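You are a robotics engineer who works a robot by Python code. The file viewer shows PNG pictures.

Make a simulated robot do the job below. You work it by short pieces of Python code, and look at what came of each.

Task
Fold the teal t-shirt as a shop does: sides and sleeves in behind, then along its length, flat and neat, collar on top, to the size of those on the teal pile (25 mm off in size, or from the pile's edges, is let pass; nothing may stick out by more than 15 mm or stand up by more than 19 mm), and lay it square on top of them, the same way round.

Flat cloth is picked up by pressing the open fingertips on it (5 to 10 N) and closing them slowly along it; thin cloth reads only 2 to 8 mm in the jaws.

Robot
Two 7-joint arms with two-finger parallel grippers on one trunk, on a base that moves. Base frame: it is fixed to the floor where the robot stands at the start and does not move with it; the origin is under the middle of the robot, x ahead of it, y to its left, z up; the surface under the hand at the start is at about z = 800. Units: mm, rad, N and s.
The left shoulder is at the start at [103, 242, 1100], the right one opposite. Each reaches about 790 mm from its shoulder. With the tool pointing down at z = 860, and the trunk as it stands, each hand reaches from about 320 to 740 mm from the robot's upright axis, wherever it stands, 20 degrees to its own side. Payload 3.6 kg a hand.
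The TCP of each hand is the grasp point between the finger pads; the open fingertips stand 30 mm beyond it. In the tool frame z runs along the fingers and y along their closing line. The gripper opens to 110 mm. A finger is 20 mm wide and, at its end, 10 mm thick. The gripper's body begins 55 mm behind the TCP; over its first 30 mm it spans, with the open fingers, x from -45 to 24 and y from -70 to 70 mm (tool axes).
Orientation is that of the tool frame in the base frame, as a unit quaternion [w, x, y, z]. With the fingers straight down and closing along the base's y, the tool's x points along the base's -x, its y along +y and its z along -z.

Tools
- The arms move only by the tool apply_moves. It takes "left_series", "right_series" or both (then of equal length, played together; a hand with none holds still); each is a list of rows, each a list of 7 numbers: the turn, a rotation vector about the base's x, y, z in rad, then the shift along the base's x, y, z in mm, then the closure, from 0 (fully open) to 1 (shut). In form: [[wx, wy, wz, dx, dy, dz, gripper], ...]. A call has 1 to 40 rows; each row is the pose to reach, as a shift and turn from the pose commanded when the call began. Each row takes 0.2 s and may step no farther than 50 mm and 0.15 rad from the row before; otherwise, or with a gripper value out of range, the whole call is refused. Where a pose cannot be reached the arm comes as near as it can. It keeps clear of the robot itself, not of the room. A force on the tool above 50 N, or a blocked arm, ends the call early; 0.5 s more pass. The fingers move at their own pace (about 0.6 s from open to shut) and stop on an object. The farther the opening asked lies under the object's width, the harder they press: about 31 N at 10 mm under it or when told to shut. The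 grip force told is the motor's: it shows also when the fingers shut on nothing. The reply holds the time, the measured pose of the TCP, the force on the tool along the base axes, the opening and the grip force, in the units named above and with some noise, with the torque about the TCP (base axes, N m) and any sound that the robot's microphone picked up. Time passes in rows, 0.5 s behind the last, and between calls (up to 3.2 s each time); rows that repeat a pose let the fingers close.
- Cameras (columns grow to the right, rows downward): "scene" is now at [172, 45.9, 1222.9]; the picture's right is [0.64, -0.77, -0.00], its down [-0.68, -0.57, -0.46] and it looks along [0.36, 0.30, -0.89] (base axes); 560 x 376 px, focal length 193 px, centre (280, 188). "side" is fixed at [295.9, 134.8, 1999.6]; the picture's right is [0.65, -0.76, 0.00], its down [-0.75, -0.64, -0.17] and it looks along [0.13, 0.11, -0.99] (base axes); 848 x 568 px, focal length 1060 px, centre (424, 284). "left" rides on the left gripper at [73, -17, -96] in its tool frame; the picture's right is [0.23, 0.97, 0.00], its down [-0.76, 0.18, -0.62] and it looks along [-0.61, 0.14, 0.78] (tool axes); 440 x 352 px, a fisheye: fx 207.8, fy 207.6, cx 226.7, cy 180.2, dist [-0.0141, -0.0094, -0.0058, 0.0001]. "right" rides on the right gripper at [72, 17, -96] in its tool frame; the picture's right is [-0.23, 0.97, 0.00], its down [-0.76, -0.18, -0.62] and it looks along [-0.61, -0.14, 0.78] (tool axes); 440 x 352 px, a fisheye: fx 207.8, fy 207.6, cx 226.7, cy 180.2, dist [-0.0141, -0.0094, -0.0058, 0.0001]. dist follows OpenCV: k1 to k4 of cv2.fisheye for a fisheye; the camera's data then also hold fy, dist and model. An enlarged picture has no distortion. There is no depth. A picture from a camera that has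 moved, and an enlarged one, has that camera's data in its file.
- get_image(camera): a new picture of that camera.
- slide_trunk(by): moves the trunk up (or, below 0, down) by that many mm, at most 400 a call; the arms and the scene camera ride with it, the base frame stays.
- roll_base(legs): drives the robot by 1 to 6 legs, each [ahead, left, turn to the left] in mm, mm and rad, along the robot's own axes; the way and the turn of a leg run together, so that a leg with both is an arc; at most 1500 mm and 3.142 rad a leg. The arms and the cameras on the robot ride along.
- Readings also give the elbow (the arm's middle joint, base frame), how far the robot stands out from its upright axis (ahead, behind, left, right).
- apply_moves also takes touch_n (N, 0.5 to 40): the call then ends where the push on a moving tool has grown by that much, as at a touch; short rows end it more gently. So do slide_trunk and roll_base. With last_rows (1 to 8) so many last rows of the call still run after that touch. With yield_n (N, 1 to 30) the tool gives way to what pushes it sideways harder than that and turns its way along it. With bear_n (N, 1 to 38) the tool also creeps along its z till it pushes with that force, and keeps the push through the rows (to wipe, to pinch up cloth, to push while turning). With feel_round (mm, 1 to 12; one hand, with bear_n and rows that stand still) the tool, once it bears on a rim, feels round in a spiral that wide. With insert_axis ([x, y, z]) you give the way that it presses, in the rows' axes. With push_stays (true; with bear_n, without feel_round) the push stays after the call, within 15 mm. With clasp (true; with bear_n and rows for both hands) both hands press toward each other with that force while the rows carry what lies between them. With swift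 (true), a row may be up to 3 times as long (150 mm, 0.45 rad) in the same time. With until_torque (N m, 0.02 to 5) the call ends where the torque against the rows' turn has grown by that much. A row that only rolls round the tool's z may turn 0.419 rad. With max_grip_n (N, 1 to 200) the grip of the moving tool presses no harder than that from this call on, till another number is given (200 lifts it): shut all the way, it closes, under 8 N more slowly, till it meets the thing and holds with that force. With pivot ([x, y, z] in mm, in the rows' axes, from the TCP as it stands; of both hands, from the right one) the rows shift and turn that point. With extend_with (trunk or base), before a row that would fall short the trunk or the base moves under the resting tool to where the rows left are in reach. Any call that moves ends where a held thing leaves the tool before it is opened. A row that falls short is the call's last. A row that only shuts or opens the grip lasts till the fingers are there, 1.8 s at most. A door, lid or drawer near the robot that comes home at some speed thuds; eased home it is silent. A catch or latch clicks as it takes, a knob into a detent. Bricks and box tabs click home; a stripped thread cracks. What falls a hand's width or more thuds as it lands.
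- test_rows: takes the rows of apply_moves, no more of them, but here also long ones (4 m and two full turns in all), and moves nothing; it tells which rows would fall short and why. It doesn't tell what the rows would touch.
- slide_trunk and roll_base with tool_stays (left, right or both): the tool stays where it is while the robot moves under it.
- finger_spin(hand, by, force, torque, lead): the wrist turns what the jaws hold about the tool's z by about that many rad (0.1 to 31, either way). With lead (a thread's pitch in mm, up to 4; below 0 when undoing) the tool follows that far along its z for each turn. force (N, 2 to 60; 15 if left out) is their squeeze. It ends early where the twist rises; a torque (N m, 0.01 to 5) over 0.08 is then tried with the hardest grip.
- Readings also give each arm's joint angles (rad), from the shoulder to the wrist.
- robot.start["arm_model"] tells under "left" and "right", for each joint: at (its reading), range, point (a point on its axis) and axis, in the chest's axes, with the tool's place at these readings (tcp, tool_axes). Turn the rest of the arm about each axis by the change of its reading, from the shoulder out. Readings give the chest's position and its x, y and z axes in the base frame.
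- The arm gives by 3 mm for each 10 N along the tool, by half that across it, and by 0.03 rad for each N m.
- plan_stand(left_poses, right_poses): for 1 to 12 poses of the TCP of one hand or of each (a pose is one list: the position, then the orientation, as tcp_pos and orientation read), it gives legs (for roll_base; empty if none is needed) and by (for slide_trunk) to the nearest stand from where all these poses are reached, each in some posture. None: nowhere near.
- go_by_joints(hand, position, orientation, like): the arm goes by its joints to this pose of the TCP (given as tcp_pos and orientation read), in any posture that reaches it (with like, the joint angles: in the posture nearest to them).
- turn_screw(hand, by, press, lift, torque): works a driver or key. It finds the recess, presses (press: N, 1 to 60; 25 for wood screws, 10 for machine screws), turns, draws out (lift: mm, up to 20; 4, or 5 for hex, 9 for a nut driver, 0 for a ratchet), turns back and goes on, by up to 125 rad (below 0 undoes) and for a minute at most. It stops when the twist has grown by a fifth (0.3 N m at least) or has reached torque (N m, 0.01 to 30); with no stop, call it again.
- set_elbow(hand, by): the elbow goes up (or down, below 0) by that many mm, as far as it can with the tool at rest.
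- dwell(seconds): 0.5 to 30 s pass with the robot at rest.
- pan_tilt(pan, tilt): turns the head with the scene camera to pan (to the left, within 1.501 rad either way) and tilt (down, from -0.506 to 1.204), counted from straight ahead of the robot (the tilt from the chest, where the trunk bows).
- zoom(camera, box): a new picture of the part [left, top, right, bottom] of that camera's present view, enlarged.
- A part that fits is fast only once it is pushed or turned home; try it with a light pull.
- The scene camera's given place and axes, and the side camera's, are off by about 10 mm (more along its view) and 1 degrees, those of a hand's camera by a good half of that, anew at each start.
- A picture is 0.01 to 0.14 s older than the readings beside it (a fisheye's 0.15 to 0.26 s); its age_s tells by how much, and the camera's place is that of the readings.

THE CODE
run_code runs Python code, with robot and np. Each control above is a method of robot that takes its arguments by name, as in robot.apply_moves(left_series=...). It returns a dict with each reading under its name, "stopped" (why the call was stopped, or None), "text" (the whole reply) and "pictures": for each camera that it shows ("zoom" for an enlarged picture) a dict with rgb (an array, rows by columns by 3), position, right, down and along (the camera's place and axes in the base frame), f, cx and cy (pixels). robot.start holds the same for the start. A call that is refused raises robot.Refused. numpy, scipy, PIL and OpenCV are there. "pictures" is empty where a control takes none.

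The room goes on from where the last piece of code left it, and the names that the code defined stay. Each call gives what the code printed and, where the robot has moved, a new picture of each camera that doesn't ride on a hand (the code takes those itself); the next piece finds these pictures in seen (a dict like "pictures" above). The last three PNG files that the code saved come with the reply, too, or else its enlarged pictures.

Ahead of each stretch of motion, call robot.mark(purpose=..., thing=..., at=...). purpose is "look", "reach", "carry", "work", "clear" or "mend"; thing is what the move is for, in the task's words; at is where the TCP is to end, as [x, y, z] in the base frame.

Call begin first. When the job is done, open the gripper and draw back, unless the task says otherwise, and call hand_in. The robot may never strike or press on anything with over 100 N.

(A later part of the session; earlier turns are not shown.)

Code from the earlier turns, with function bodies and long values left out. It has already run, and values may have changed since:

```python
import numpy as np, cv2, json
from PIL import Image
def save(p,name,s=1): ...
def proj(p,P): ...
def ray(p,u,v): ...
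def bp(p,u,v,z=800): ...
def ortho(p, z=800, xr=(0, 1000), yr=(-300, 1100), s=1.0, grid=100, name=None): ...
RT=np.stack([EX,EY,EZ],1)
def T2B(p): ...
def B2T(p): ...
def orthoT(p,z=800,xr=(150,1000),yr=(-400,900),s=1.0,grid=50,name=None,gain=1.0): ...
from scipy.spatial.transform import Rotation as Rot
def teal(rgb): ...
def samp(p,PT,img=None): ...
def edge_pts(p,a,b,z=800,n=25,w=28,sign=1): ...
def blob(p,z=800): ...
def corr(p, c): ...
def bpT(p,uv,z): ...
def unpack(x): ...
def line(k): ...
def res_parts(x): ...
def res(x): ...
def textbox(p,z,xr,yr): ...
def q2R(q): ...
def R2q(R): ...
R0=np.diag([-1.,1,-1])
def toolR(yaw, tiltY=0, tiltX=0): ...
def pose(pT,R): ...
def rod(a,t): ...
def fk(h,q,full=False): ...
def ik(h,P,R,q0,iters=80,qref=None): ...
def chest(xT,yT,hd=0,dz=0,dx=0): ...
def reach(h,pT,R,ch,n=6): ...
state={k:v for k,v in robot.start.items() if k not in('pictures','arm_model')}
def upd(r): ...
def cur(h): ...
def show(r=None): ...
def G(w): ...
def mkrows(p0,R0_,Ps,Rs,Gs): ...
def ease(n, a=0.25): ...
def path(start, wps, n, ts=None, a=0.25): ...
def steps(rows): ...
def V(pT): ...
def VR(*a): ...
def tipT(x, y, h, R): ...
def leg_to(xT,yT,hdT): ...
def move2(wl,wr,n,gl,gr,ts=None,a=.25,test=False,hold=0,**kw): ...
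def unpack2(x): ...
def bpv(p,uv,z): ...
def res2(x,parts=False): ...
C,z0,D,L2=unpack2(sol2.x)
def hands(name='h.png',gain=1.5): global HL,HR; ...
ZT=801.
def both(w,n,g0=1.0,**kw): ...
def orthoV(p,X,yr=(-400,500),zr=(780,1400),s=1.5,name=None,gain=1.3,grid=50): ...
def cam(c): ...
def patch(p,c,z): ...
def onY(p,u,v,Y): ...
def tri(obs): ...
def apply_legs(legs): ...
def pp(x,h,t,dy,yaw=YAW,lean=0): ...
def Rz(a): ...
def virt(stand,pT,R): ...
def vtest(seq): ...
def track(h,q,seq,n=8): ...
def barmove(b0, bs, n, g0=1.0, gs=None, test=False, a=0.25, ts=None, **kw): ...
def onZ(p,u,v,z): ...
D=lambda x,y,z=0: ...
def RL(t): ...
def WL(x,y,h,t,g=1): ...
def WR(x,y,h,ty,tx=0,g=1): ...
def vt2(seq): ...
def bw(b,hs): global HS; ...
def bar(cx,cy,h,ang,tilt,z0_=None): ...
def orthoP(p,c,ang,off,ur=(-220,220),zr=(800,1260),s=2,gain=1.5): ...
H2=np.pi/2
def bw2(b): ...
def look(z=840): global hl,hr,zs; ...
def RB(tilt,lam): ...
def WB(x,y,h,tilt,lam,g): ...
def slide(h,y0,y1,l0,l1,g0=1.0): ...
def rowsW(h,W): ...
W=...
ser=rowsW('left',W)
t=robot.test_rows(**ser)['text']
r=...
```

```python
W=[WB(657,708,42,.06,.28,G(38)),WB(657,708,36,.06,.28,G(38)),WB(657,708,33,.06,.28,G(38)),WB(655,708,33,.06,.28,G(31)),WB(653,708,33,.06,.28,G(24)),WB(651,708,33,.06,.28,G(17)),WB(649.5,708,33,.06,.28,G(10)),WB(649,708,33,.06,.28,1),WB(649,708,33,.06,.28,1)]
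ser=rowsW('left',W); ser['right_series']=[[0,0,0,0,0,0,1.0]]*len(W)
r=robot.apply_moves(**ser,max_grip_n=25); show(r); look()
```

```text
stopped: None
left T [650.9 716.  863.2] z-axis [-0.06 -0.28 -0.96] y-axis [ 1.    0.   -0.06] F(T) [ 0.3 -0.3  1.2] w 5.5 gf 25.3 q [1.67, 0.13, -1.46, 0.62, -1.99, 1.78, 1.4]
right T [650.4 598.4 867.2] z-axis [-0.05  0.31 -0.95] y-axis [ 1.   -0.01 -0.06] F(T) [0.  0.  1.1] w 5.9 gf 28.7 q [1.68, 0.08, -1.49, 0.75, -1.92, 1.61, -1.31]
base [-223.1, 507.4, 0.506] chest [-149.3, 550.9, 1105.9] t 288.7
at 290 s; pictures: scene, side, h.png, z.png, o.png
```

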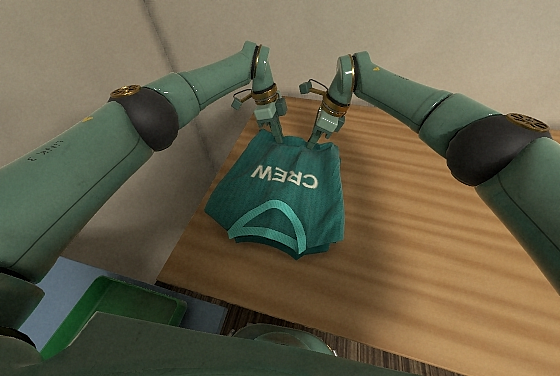

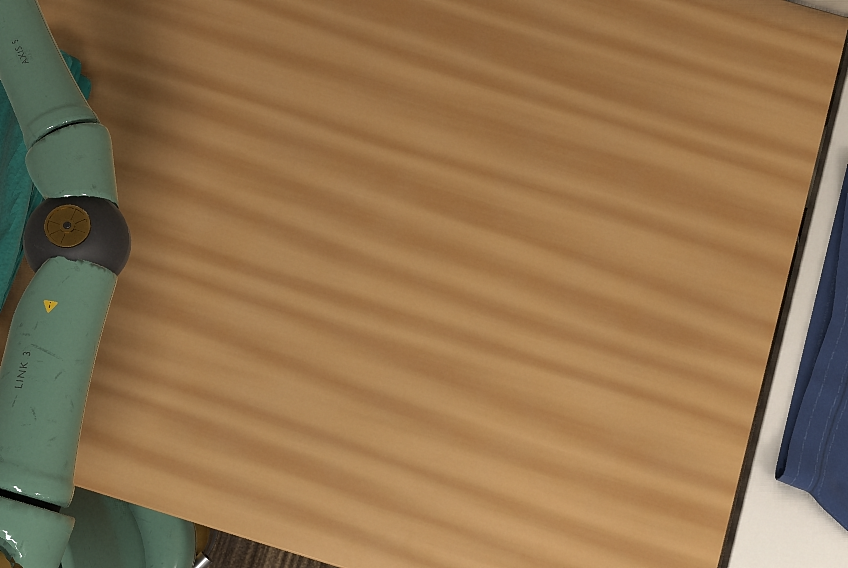

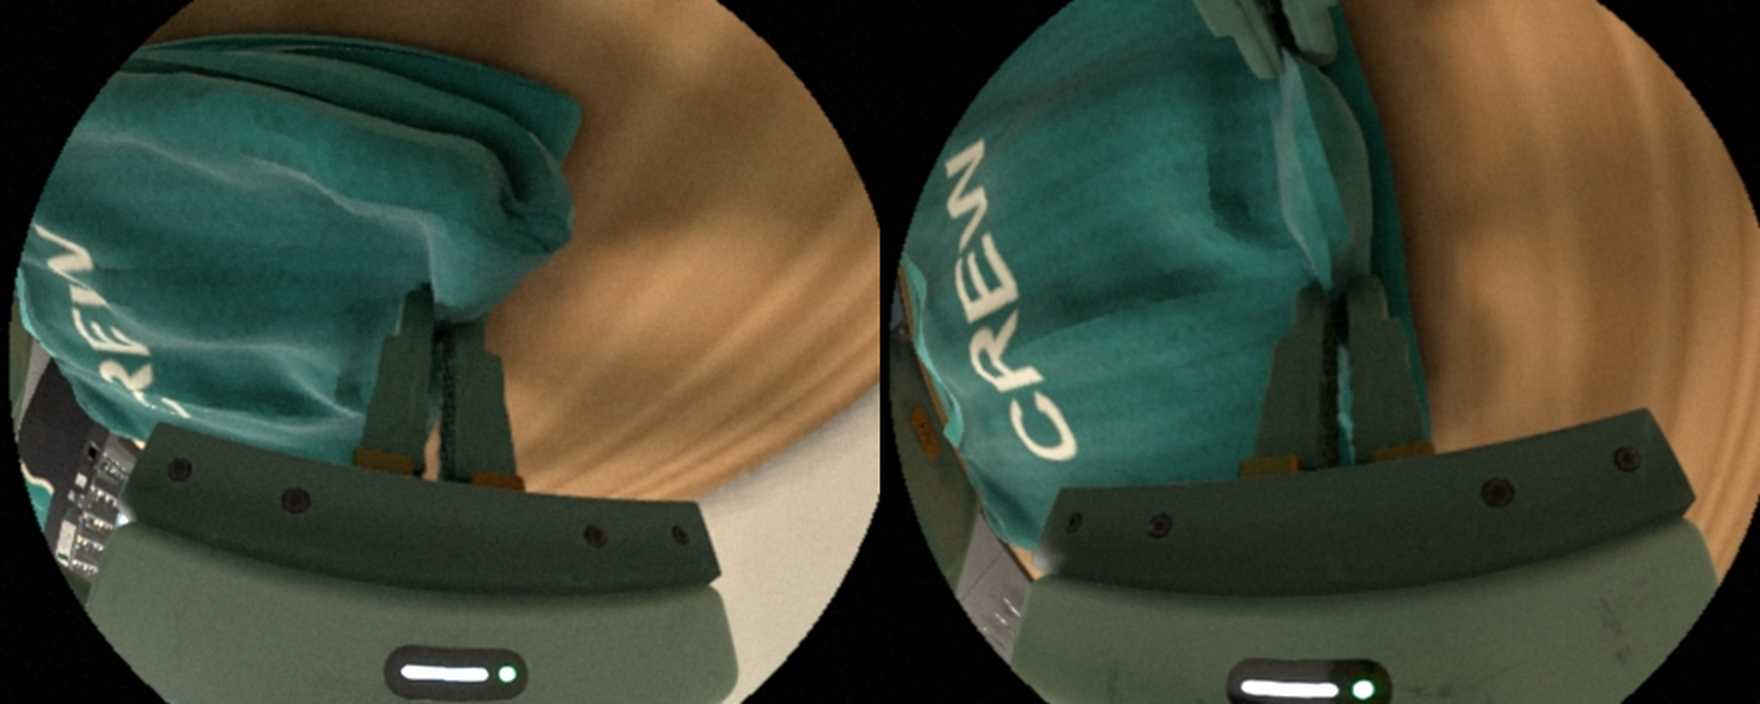

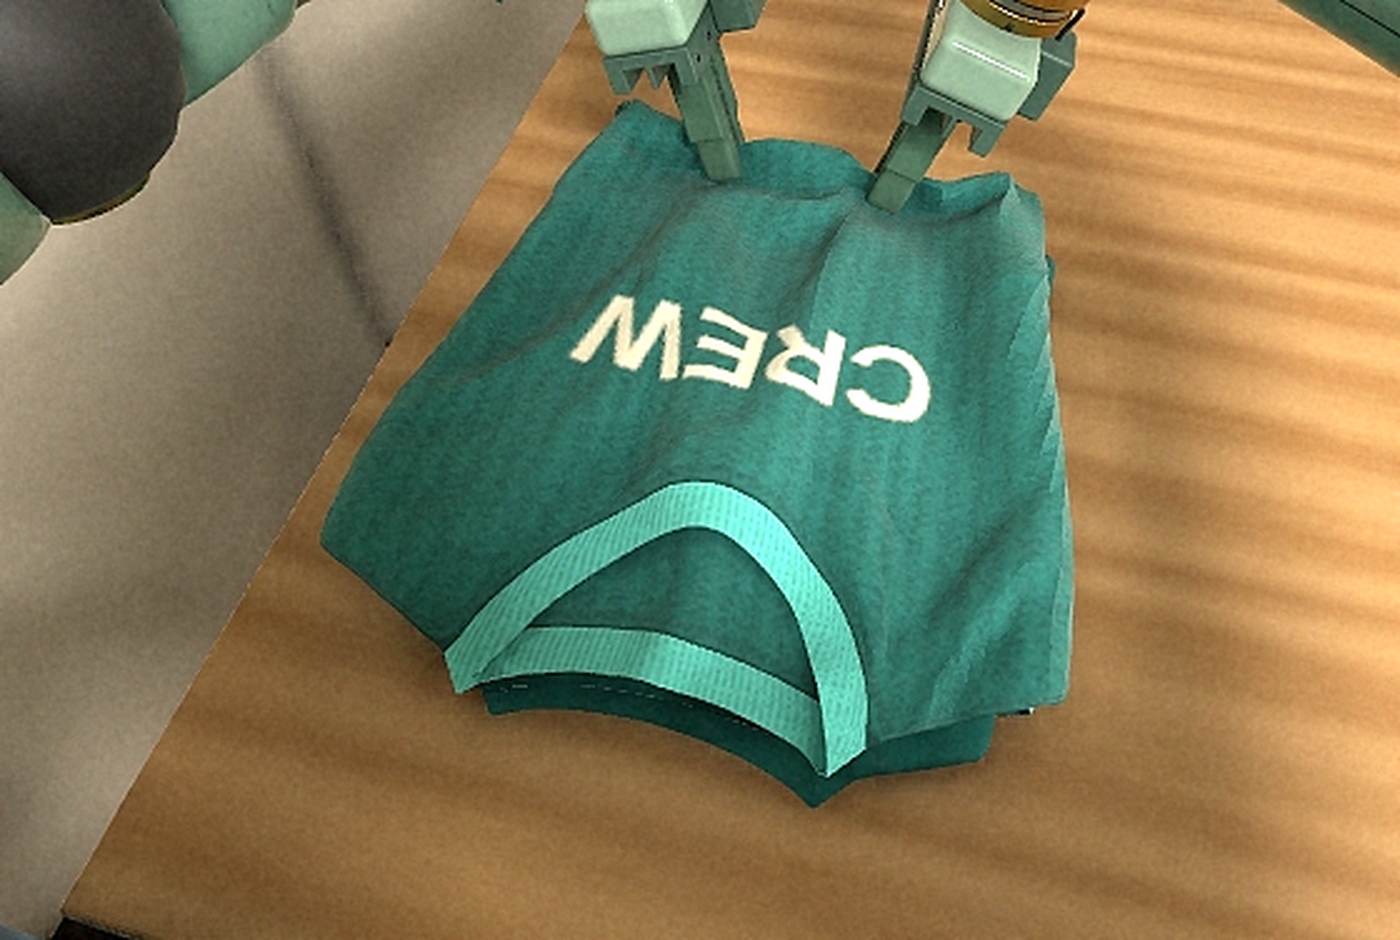

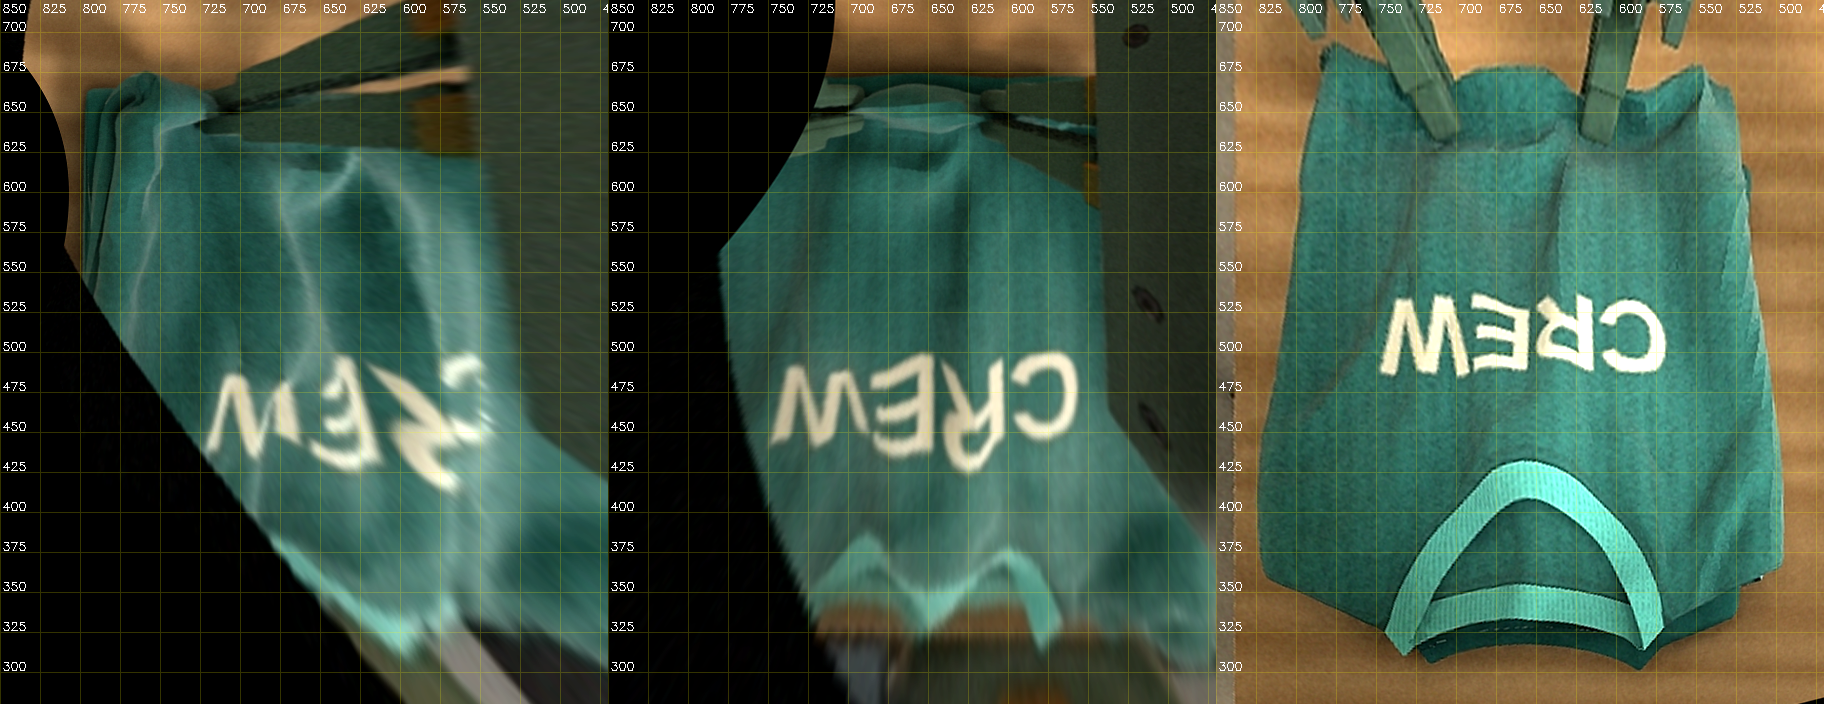

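```python
robot.mark(purpose="mend",thing="teal t-shirt, hang it again so the flaps close",at=[float(v) for v in T2B([405,658,ZT+425])])
LEAN=(0.28,-0.32); HS=52
def bar(cx,cy,h,ang,tilt,z0_=None):
    out=[]
    for sg,lam in zip((1,-1),LEAN):
        R=RT@Rz(ang)@Rot.from_rotvec([tilt,0,0]).as_matrix()@Rot.from_rotvec([0,lam,0]).as_matrix()@Rz(-np.pi)@R0
        d=np.array([np.cos(ang),np.sin(ang)])*HS*sg
        out.append((tipT(cx+d[0],cy+d[1],h-1.5*sg,R),R))
    return tuple(out)
r=barmove((649,658,35,H2,.06),[(610,658,110,H2,0),(510,658,260,H2,-.08),(440,658,360,H2,-.1),(410,658,397,H2,-.1)],20,a=.25)
hands()
S=cam('scene'); save(np.clip(S['rgb']*1.5,0,255),'z.png',2.5)
```

```text
left max step (np.float64(26.7), np.float64(0.016))
right max step (np.float64(26.7), np.float64(0.016))
every row is in reach
stopped: None
left T [ 407.1  718.5 1225.4] z-axis [ 0.09 -0.28 -0.96] y-axis [1.  0.  0.1] F(T) [ 0.2 -0.6 -0.5] w 5.5 gf 24.9 q [2.31, 0.61, -1.19, 1.7, -1.83, 2.31, 1.96]
right T [ 406.9  596.7 1227.3] z-axis [ 0.09  0.32 -0.94] y-axis [1.  0.  0.1] F(T) [-0.2  0.5 -0.7] w 5.9 gf 28.9 q [2.33, 0.3, -1.18, 1.62, -1.83, 2.13, -0.69]
base [-223.1, 507.4, 0.506] chest [-149.6, 550.9, 1106.2] t 294.1
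at 295 s; pictures: scene, side, h.png, z.png
```

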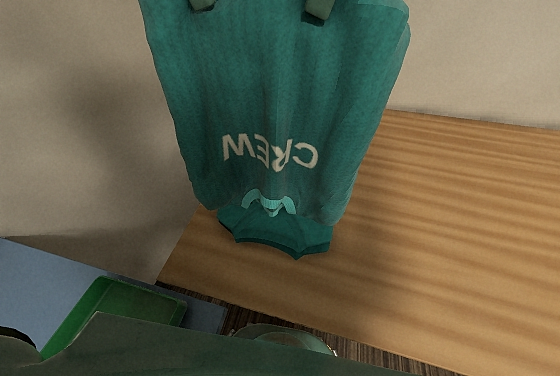

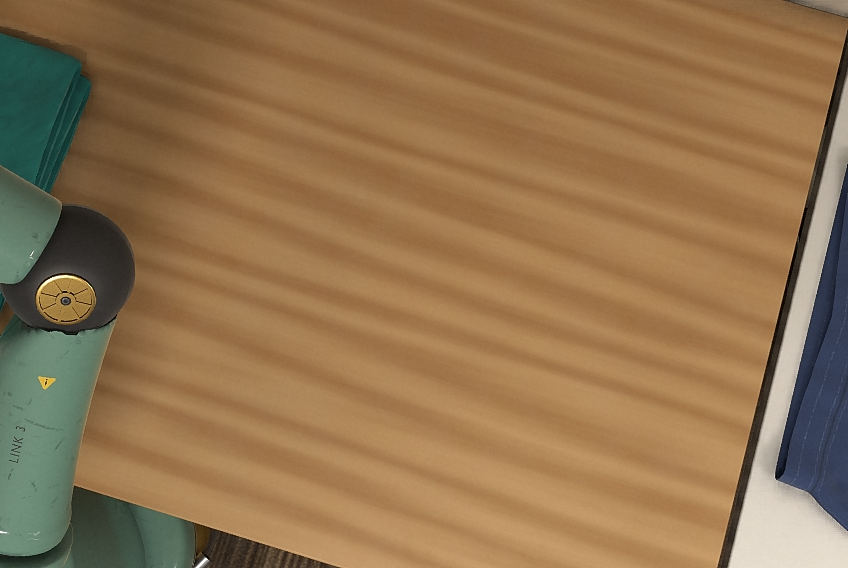

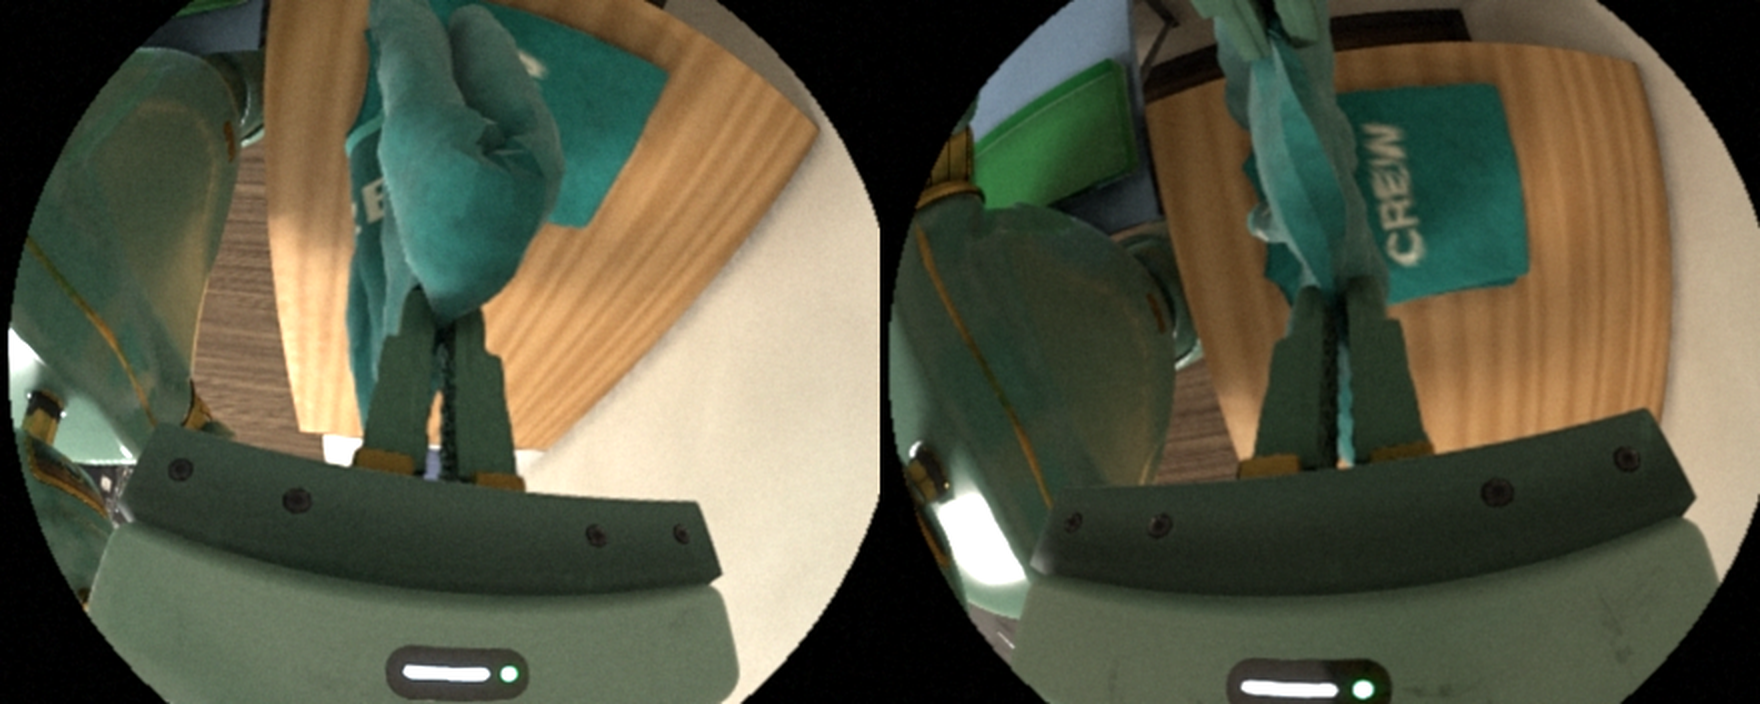

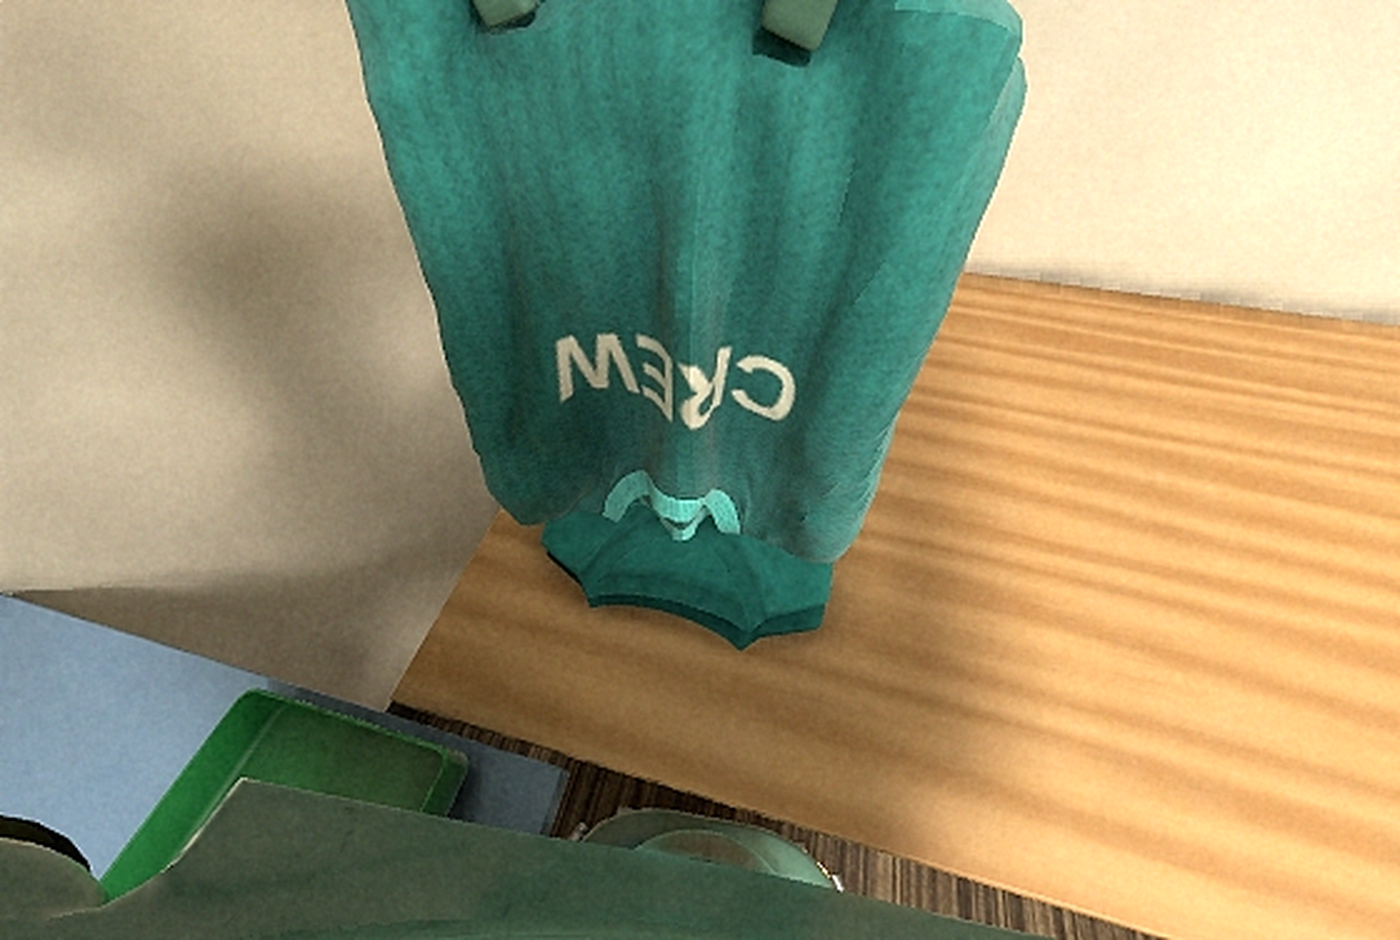

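```python
zs=corr(robot.zoom(camera='scene',box=[120,0,420,245])['pictures']['zoom'],C['scene'])
Image.fromarray(np.hstack([orthoP(zs,(410,658),H2,-15),orthoP(zs,(410,658),H2,-40)])).save('o.png')
z1=corr(robot.zoom(camera='scene',box=[175,140,365,265])['pictures']['zoom'],C['scene']); save(np.clip(z1['rgb']*1.8,0,255),'z.png',2.4)
zl=corr(robot.zoom(camera='left',box=[140,0,310,230])['pictures']['zoom'],C['left']); zr=corr(robot.zoom(camera='right',box=[130,0,300,200])['pictures']['zoom'],C['right'])
save(np.clip(np.hstack([zl['rgb'],zr['rgb']])*1.7,0,255),'z2.png',2)
```

```text
at 296 s; pictures: o.png, z.png, z2.png
```

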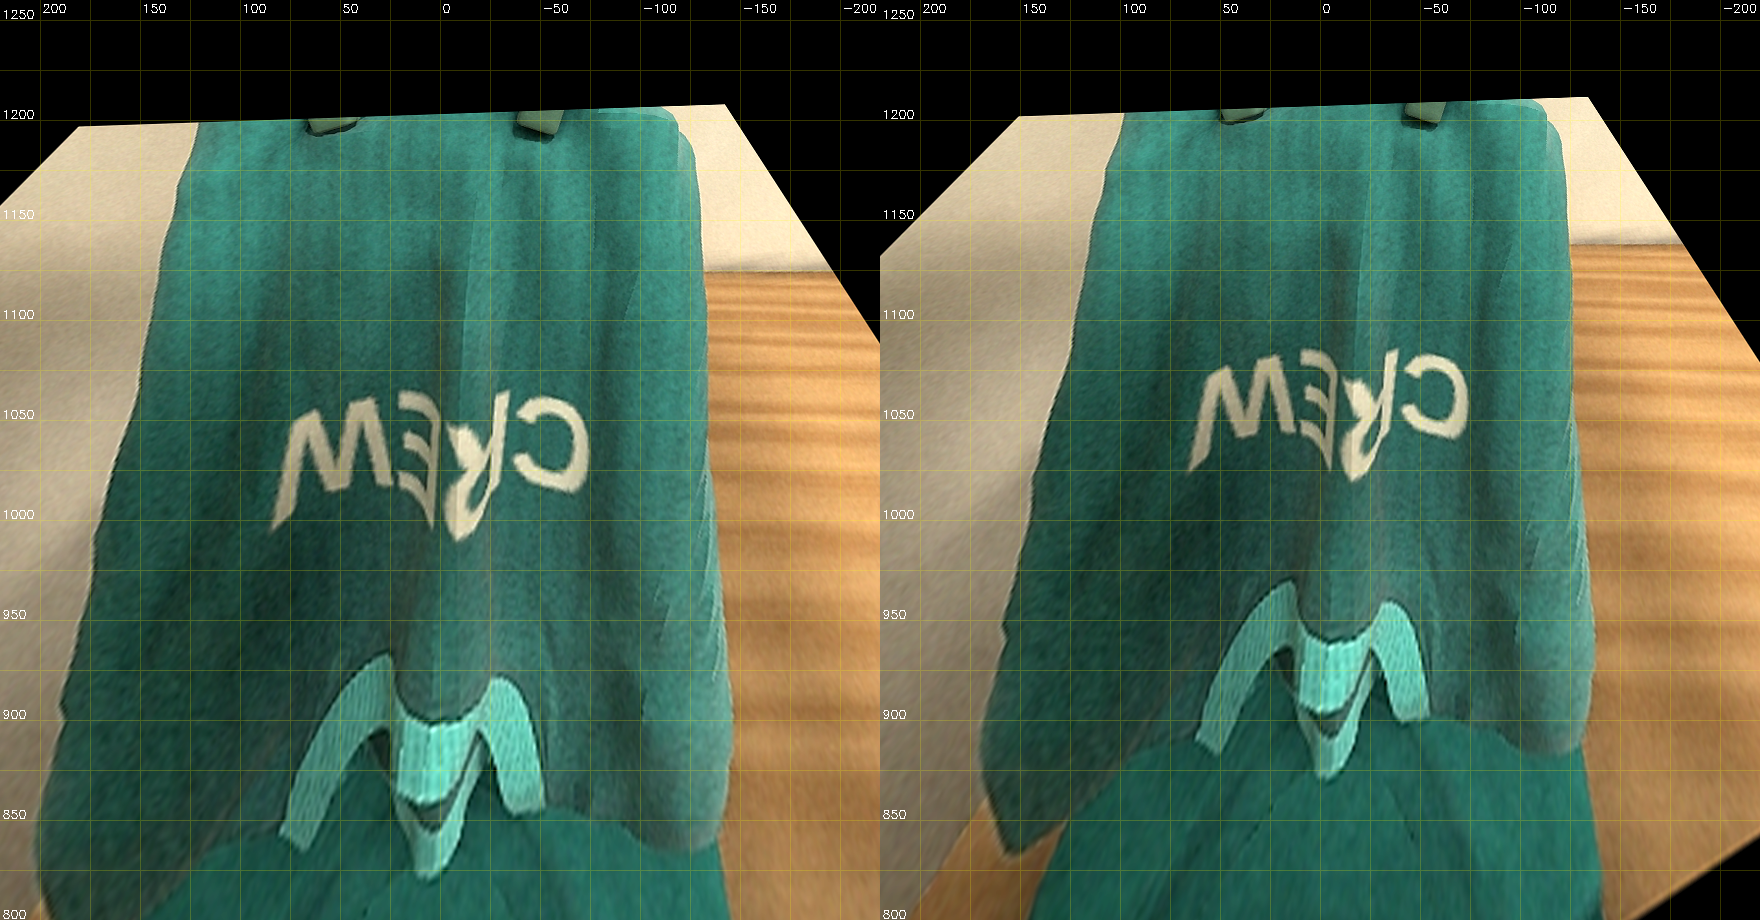

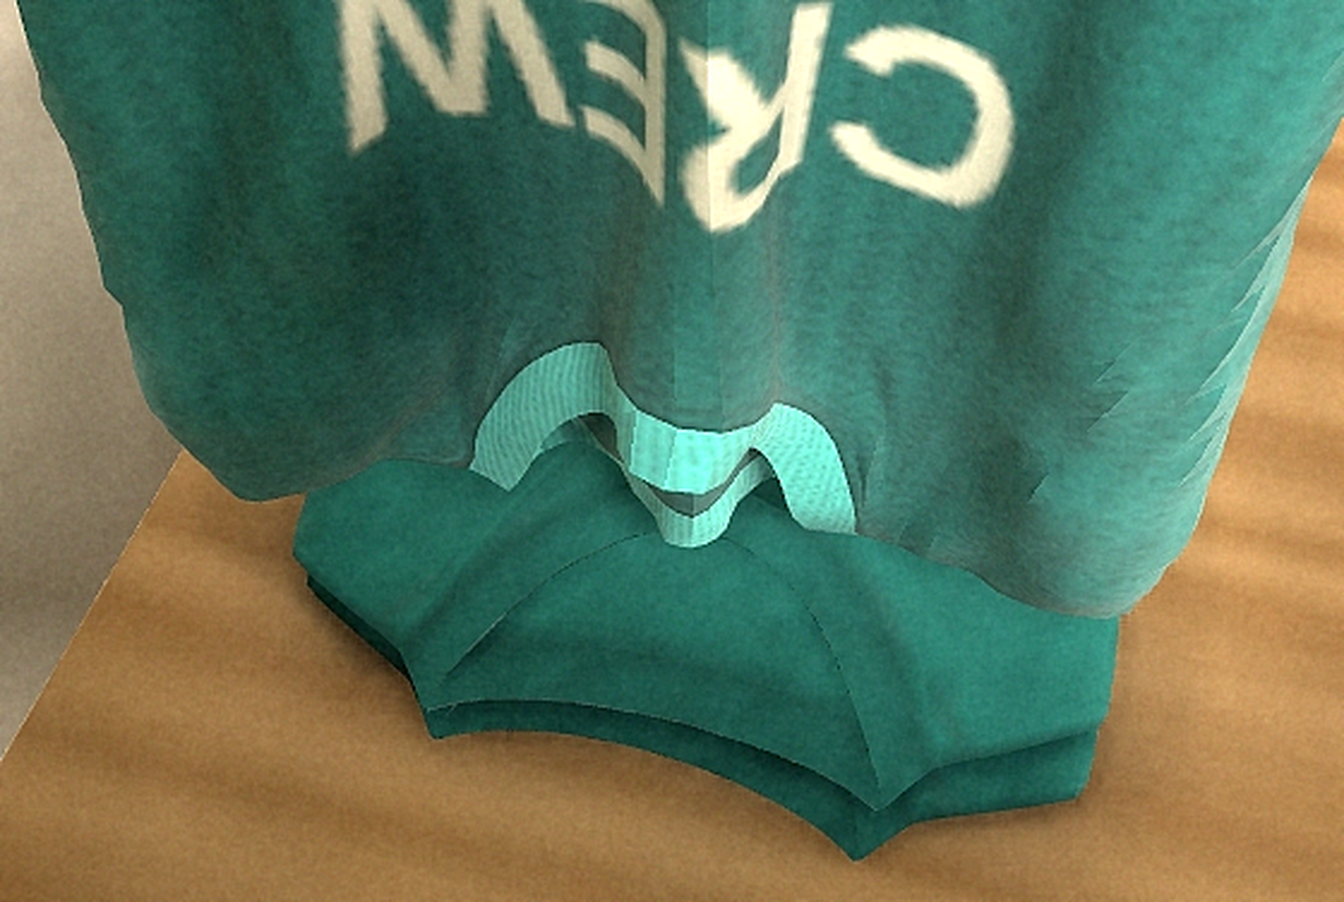

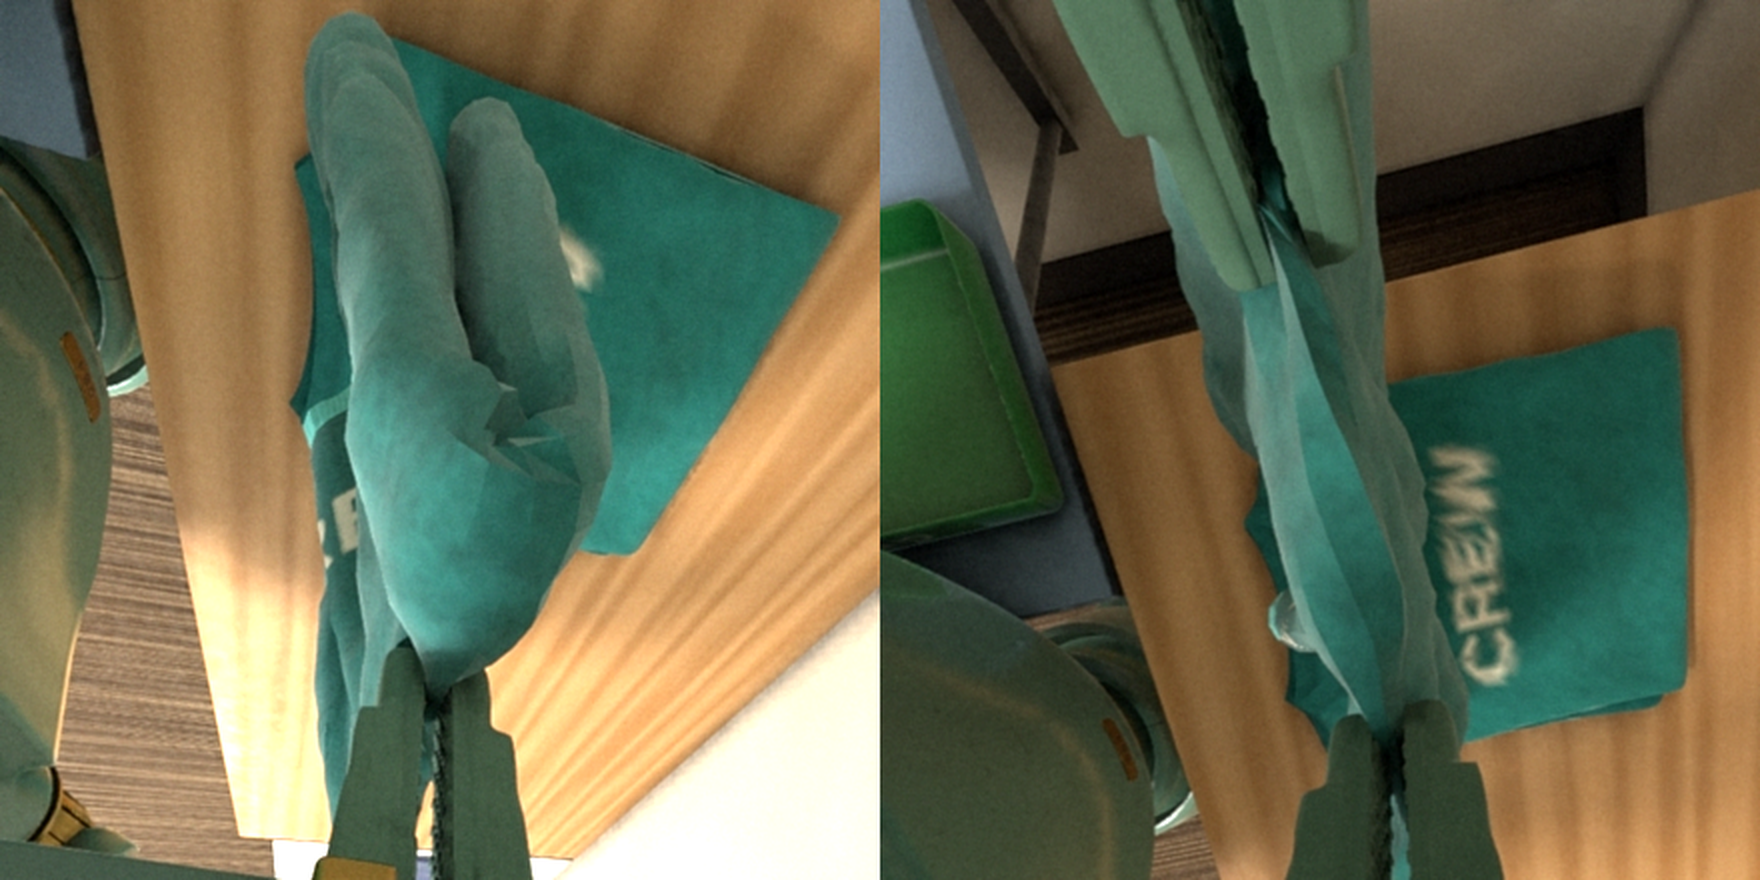

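```python
robot.mark(purpose="mend",thing="teal t-shirt, back onto the table to fold it again",at=[float(v) for v in T2B([690,190,ZT+60])])
SZ=(-25,90,0); PY=190
seq=[(SZ,*bw2(b)) for b in [(391,153,397,H2,-.1),(385,PY,340,H2,-.2),(420,PY,300,H2,-.3),(490,PY,262,H2,-.4),(600,PY,160,H2,-.5),(700,PY,45,H2,-.55)]]
t=vt2(seq); print(t)
if 'every row' in t:
    r=robot.roll_base(legs=[leg_to(*SZ)]); show(r)
    pl=B2T(cur('left')[0]); pr=B2T(cur('right')[0]); c=(pl+pr)/2; ang=np.arctan2(*(pl-pr)[1::-1])
    r=barmove((c[0]+3,c[1],397,ang,-.1),[(385,PY-5,342,H2,-.2),(420,PY,300,H2,-.3),(490,PY,262,H2,-.4),(600,PY,160,H2,-.5),(700,PY,45,H2,-.55)],24,a=.2)
    hands()
    S=cam('scene'); sd=cam('side'); a=orthoT(S,820,(280,760),(-20,420),1.8,25,None,1.6); b=orthoT(sd,820,(280,760),(-20,420),1.8,25,None,1.8); Image.fromarray(np.hstack([a,b])).save('o.png')
```

```text
every row is in reach
stopped: None
left T [ 400.5  227.  1225.2] z-axis [ 0.07 -0.29 -0.96] y-axis [ 0.99 -0.09  0.1 ] F(T) [ 0.3 -0.5 -0.2] w 5.5 gf 24.8 q [2.31, 0.61, -1.19, 1.7, -1.83, 2.3, 1.96]
right T [ 388.8  105.9 1227. ] z-axis [ 0.12  0.31 -0.94] y-axis [ 0.99 -0.09  0.1 ] F(T) [-0.1  0.6 -0.8] w 5.9 gf 28.7 q [2.33, 0.3, -1.18, 1.62, -1.83, 2.13, -0.7]
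base [-59.6, 89.8, 0.408] chest [14.2, 121.0, 1106.1] t 299.4
left max step (np.float64(25.7), np.float64(0.046))
right max step (np.float64(25.7), np.float64(0.046))
every row is in reach
stopped: None
left T [684.5 250.6 868.8] z-axis [ 0.5  -0.28 -0.82] y-axis [ 0.85 -0.    0.52] F(T) [0.1 0.1 0.3] w 5.1 gf 24.5 q [1.5, 0.5, -1.31, 1.26, -2.33, 1.18, 1.93]
right T [684.4 128.9 871.8] z-axis [ 0.49  0.32 -0.81] y-axis [ 0.85 -0.    0.52] F(T) [-0.6 -0.5 -0.1] w 5.5 gf 27.9 q [1.61, 0.1, -1.49, 1.0, -2.3, 1.09, -0.97]
base [-59.5, 89.8, 0.408] chest [13.7, 121.0, 1107.3] t 304.8
at 306 s; pictures: scene, side, h.png, o.png
```

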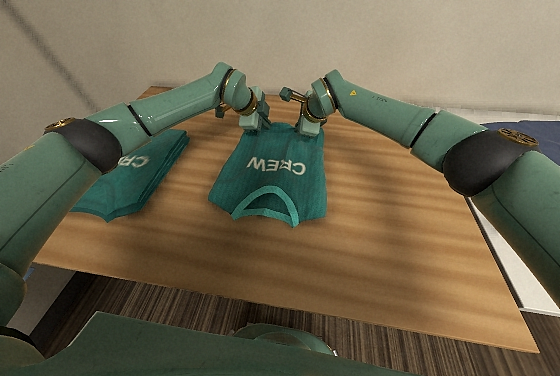

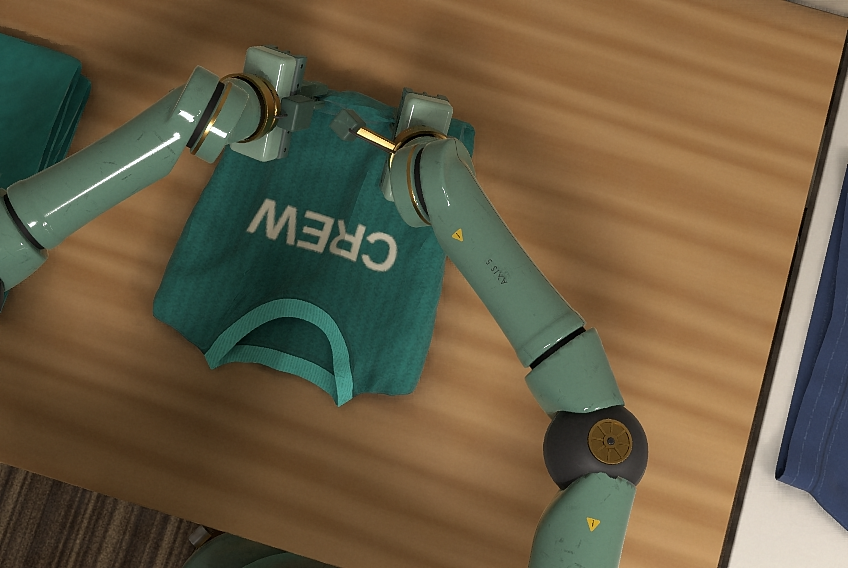

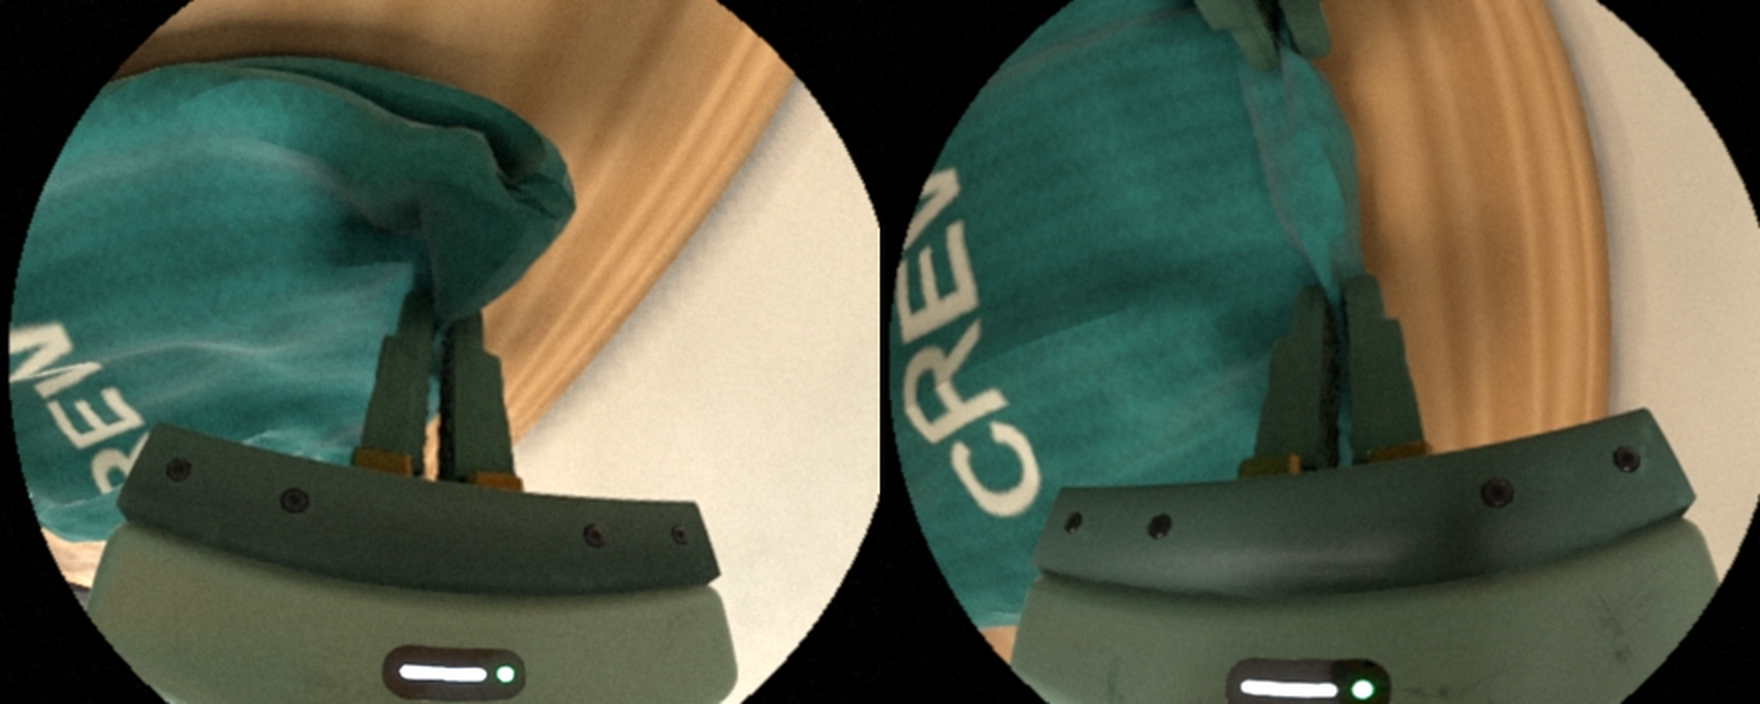

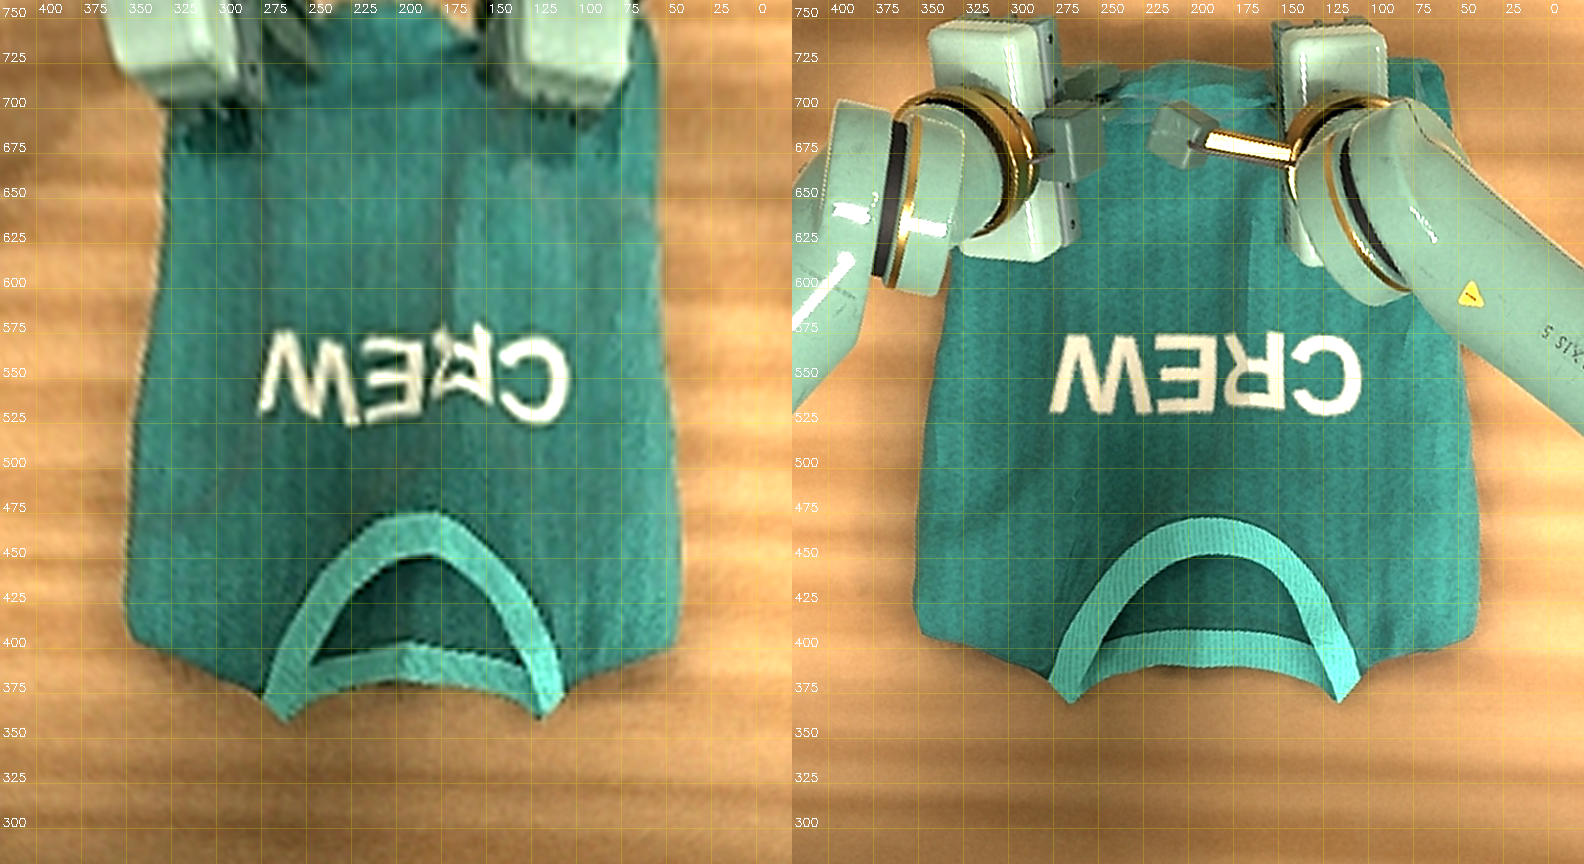

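```python
print(state)
sd=cam('side'); sc=cam('scene')
save(sd,'a.png',1.5); save(sc,'b.png',2.5)
hands()
```

```text
{'stopped': None, 'text': "clock: 304.8\nleft_tcp_pos: [529.6, 500.9, 868.8]\nleft_orientation: [0.259, 0.556, 0.775, 0.15]\nleft_ft_force: [0.1, 0.1, 0.3]\nleft_wrist_torque: [0.0, 0.14, -0.01]\nleft_grip_width: 5.1\nleft_finger_force: 24.5\nleft_joint angles: [1.503, 0.499, -1.311, 1.265, -2.325, 1.18, 1.932]\nleft_elbow: [138.1, 574.9, 1026.1]\nright_tcp_pos: [577.6, 389.1, 871.8]\nright_orientation: [0.018, 0.487, 0.817, 0.308]\nright_ft_force: [-0.4, -0.7, -0.1]\nright_wrist_torque: [0.05, 0.05, 0.02]\nright_grip_width: 5.5\nright_finger_force: 27.9\nright_joint angles: [1.611, 0.105, -1.491, 1.002, -2.299, 1.091, -0.969]\nright_elbow: [410.8, 27.1, 1045.9]\nleft joints allow a turn about the tool's z of: [5.061, -1.396]\nright joints allow a turn about the tool's z of: [4.189, -2.094]\ntrunk travel left (down, up): [-219.0, 544.0]\nrobot x, y, heading: [-59.5, 89.8, 0.408]\nstands out: [740.0, 280.0, 440.0, 310.0]\nchest position: [13.7, 121.0, 1107.3]\nchest axes: [[0.8924, 0.3892, -0.2285], [-0.3998, 0.9166, -0.0001], [0.2094, 0.0914, 0.9735]]\nhead pan, tilt: [0.15, 0.948]", 'clock': 304.8, 'left_tcp_pos': [529.6, 500.9, 868.8], 'left_orientation': [0.259, 0.556, 0.775, 0.15], 'left_ft_force': [0.1, 0.1, 0.3], 'left_wrist_torque': [0.0, 0.14, -0.01], 'left_grip_width': 5.1, 'left_finger_force': 24.5, 'left_joint angles': [1.503, 0.499, -1.311, 1.265, -2.325, 1.18, 1.932], 'left_elbow': [138.1, 574.9, 1026.1], 'right_tcp_pos': [577.6, 389.1, 871.8], 'right_orientation': [0.018, 0.487, 0.817, 0.308], 'right_ft_force': [-0.4, -0.7, -0.1], 'right_wrist_torque': [0.05, 0.05, 0.02], 'right_grip_width': 5.5, 'right_finger_force': 27.9, 'right_joint angles':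 [1.611, 0.105, -1.491, 1.002, -2.299, 1.091, -0.969], 'right_elbow': [410.8, 27.1, 1045.9], 'trunk travel left (down, up)': [-219.0, 544.0], 'robot x, y, heading': [-59.5, 89.8, 0.408], 'stands out': [740.0, 280.0, 440.0, 310.0], 'chest position': [13.7, 121.0, 1107.3], 'chest axes': [[0.8924, 0.3892, -0.2285], [-0.3998, 0.9166, -0.0001], [0.2094, 0.0914, 0.9735]], 'head pan, tilt': [0.15, 0.948], "left joints allow a turn about the tool's z of": [5.061, -1.396], "right joints allow a turn about the tool's z of": [4.189, -2.094], 'left_mean force': [-0.71, -0.35, 0.6], 'right_mean force': [-0.37, -0.49, 0.69]}
at 307 s; pictures: a.png, b.png, h.png
```

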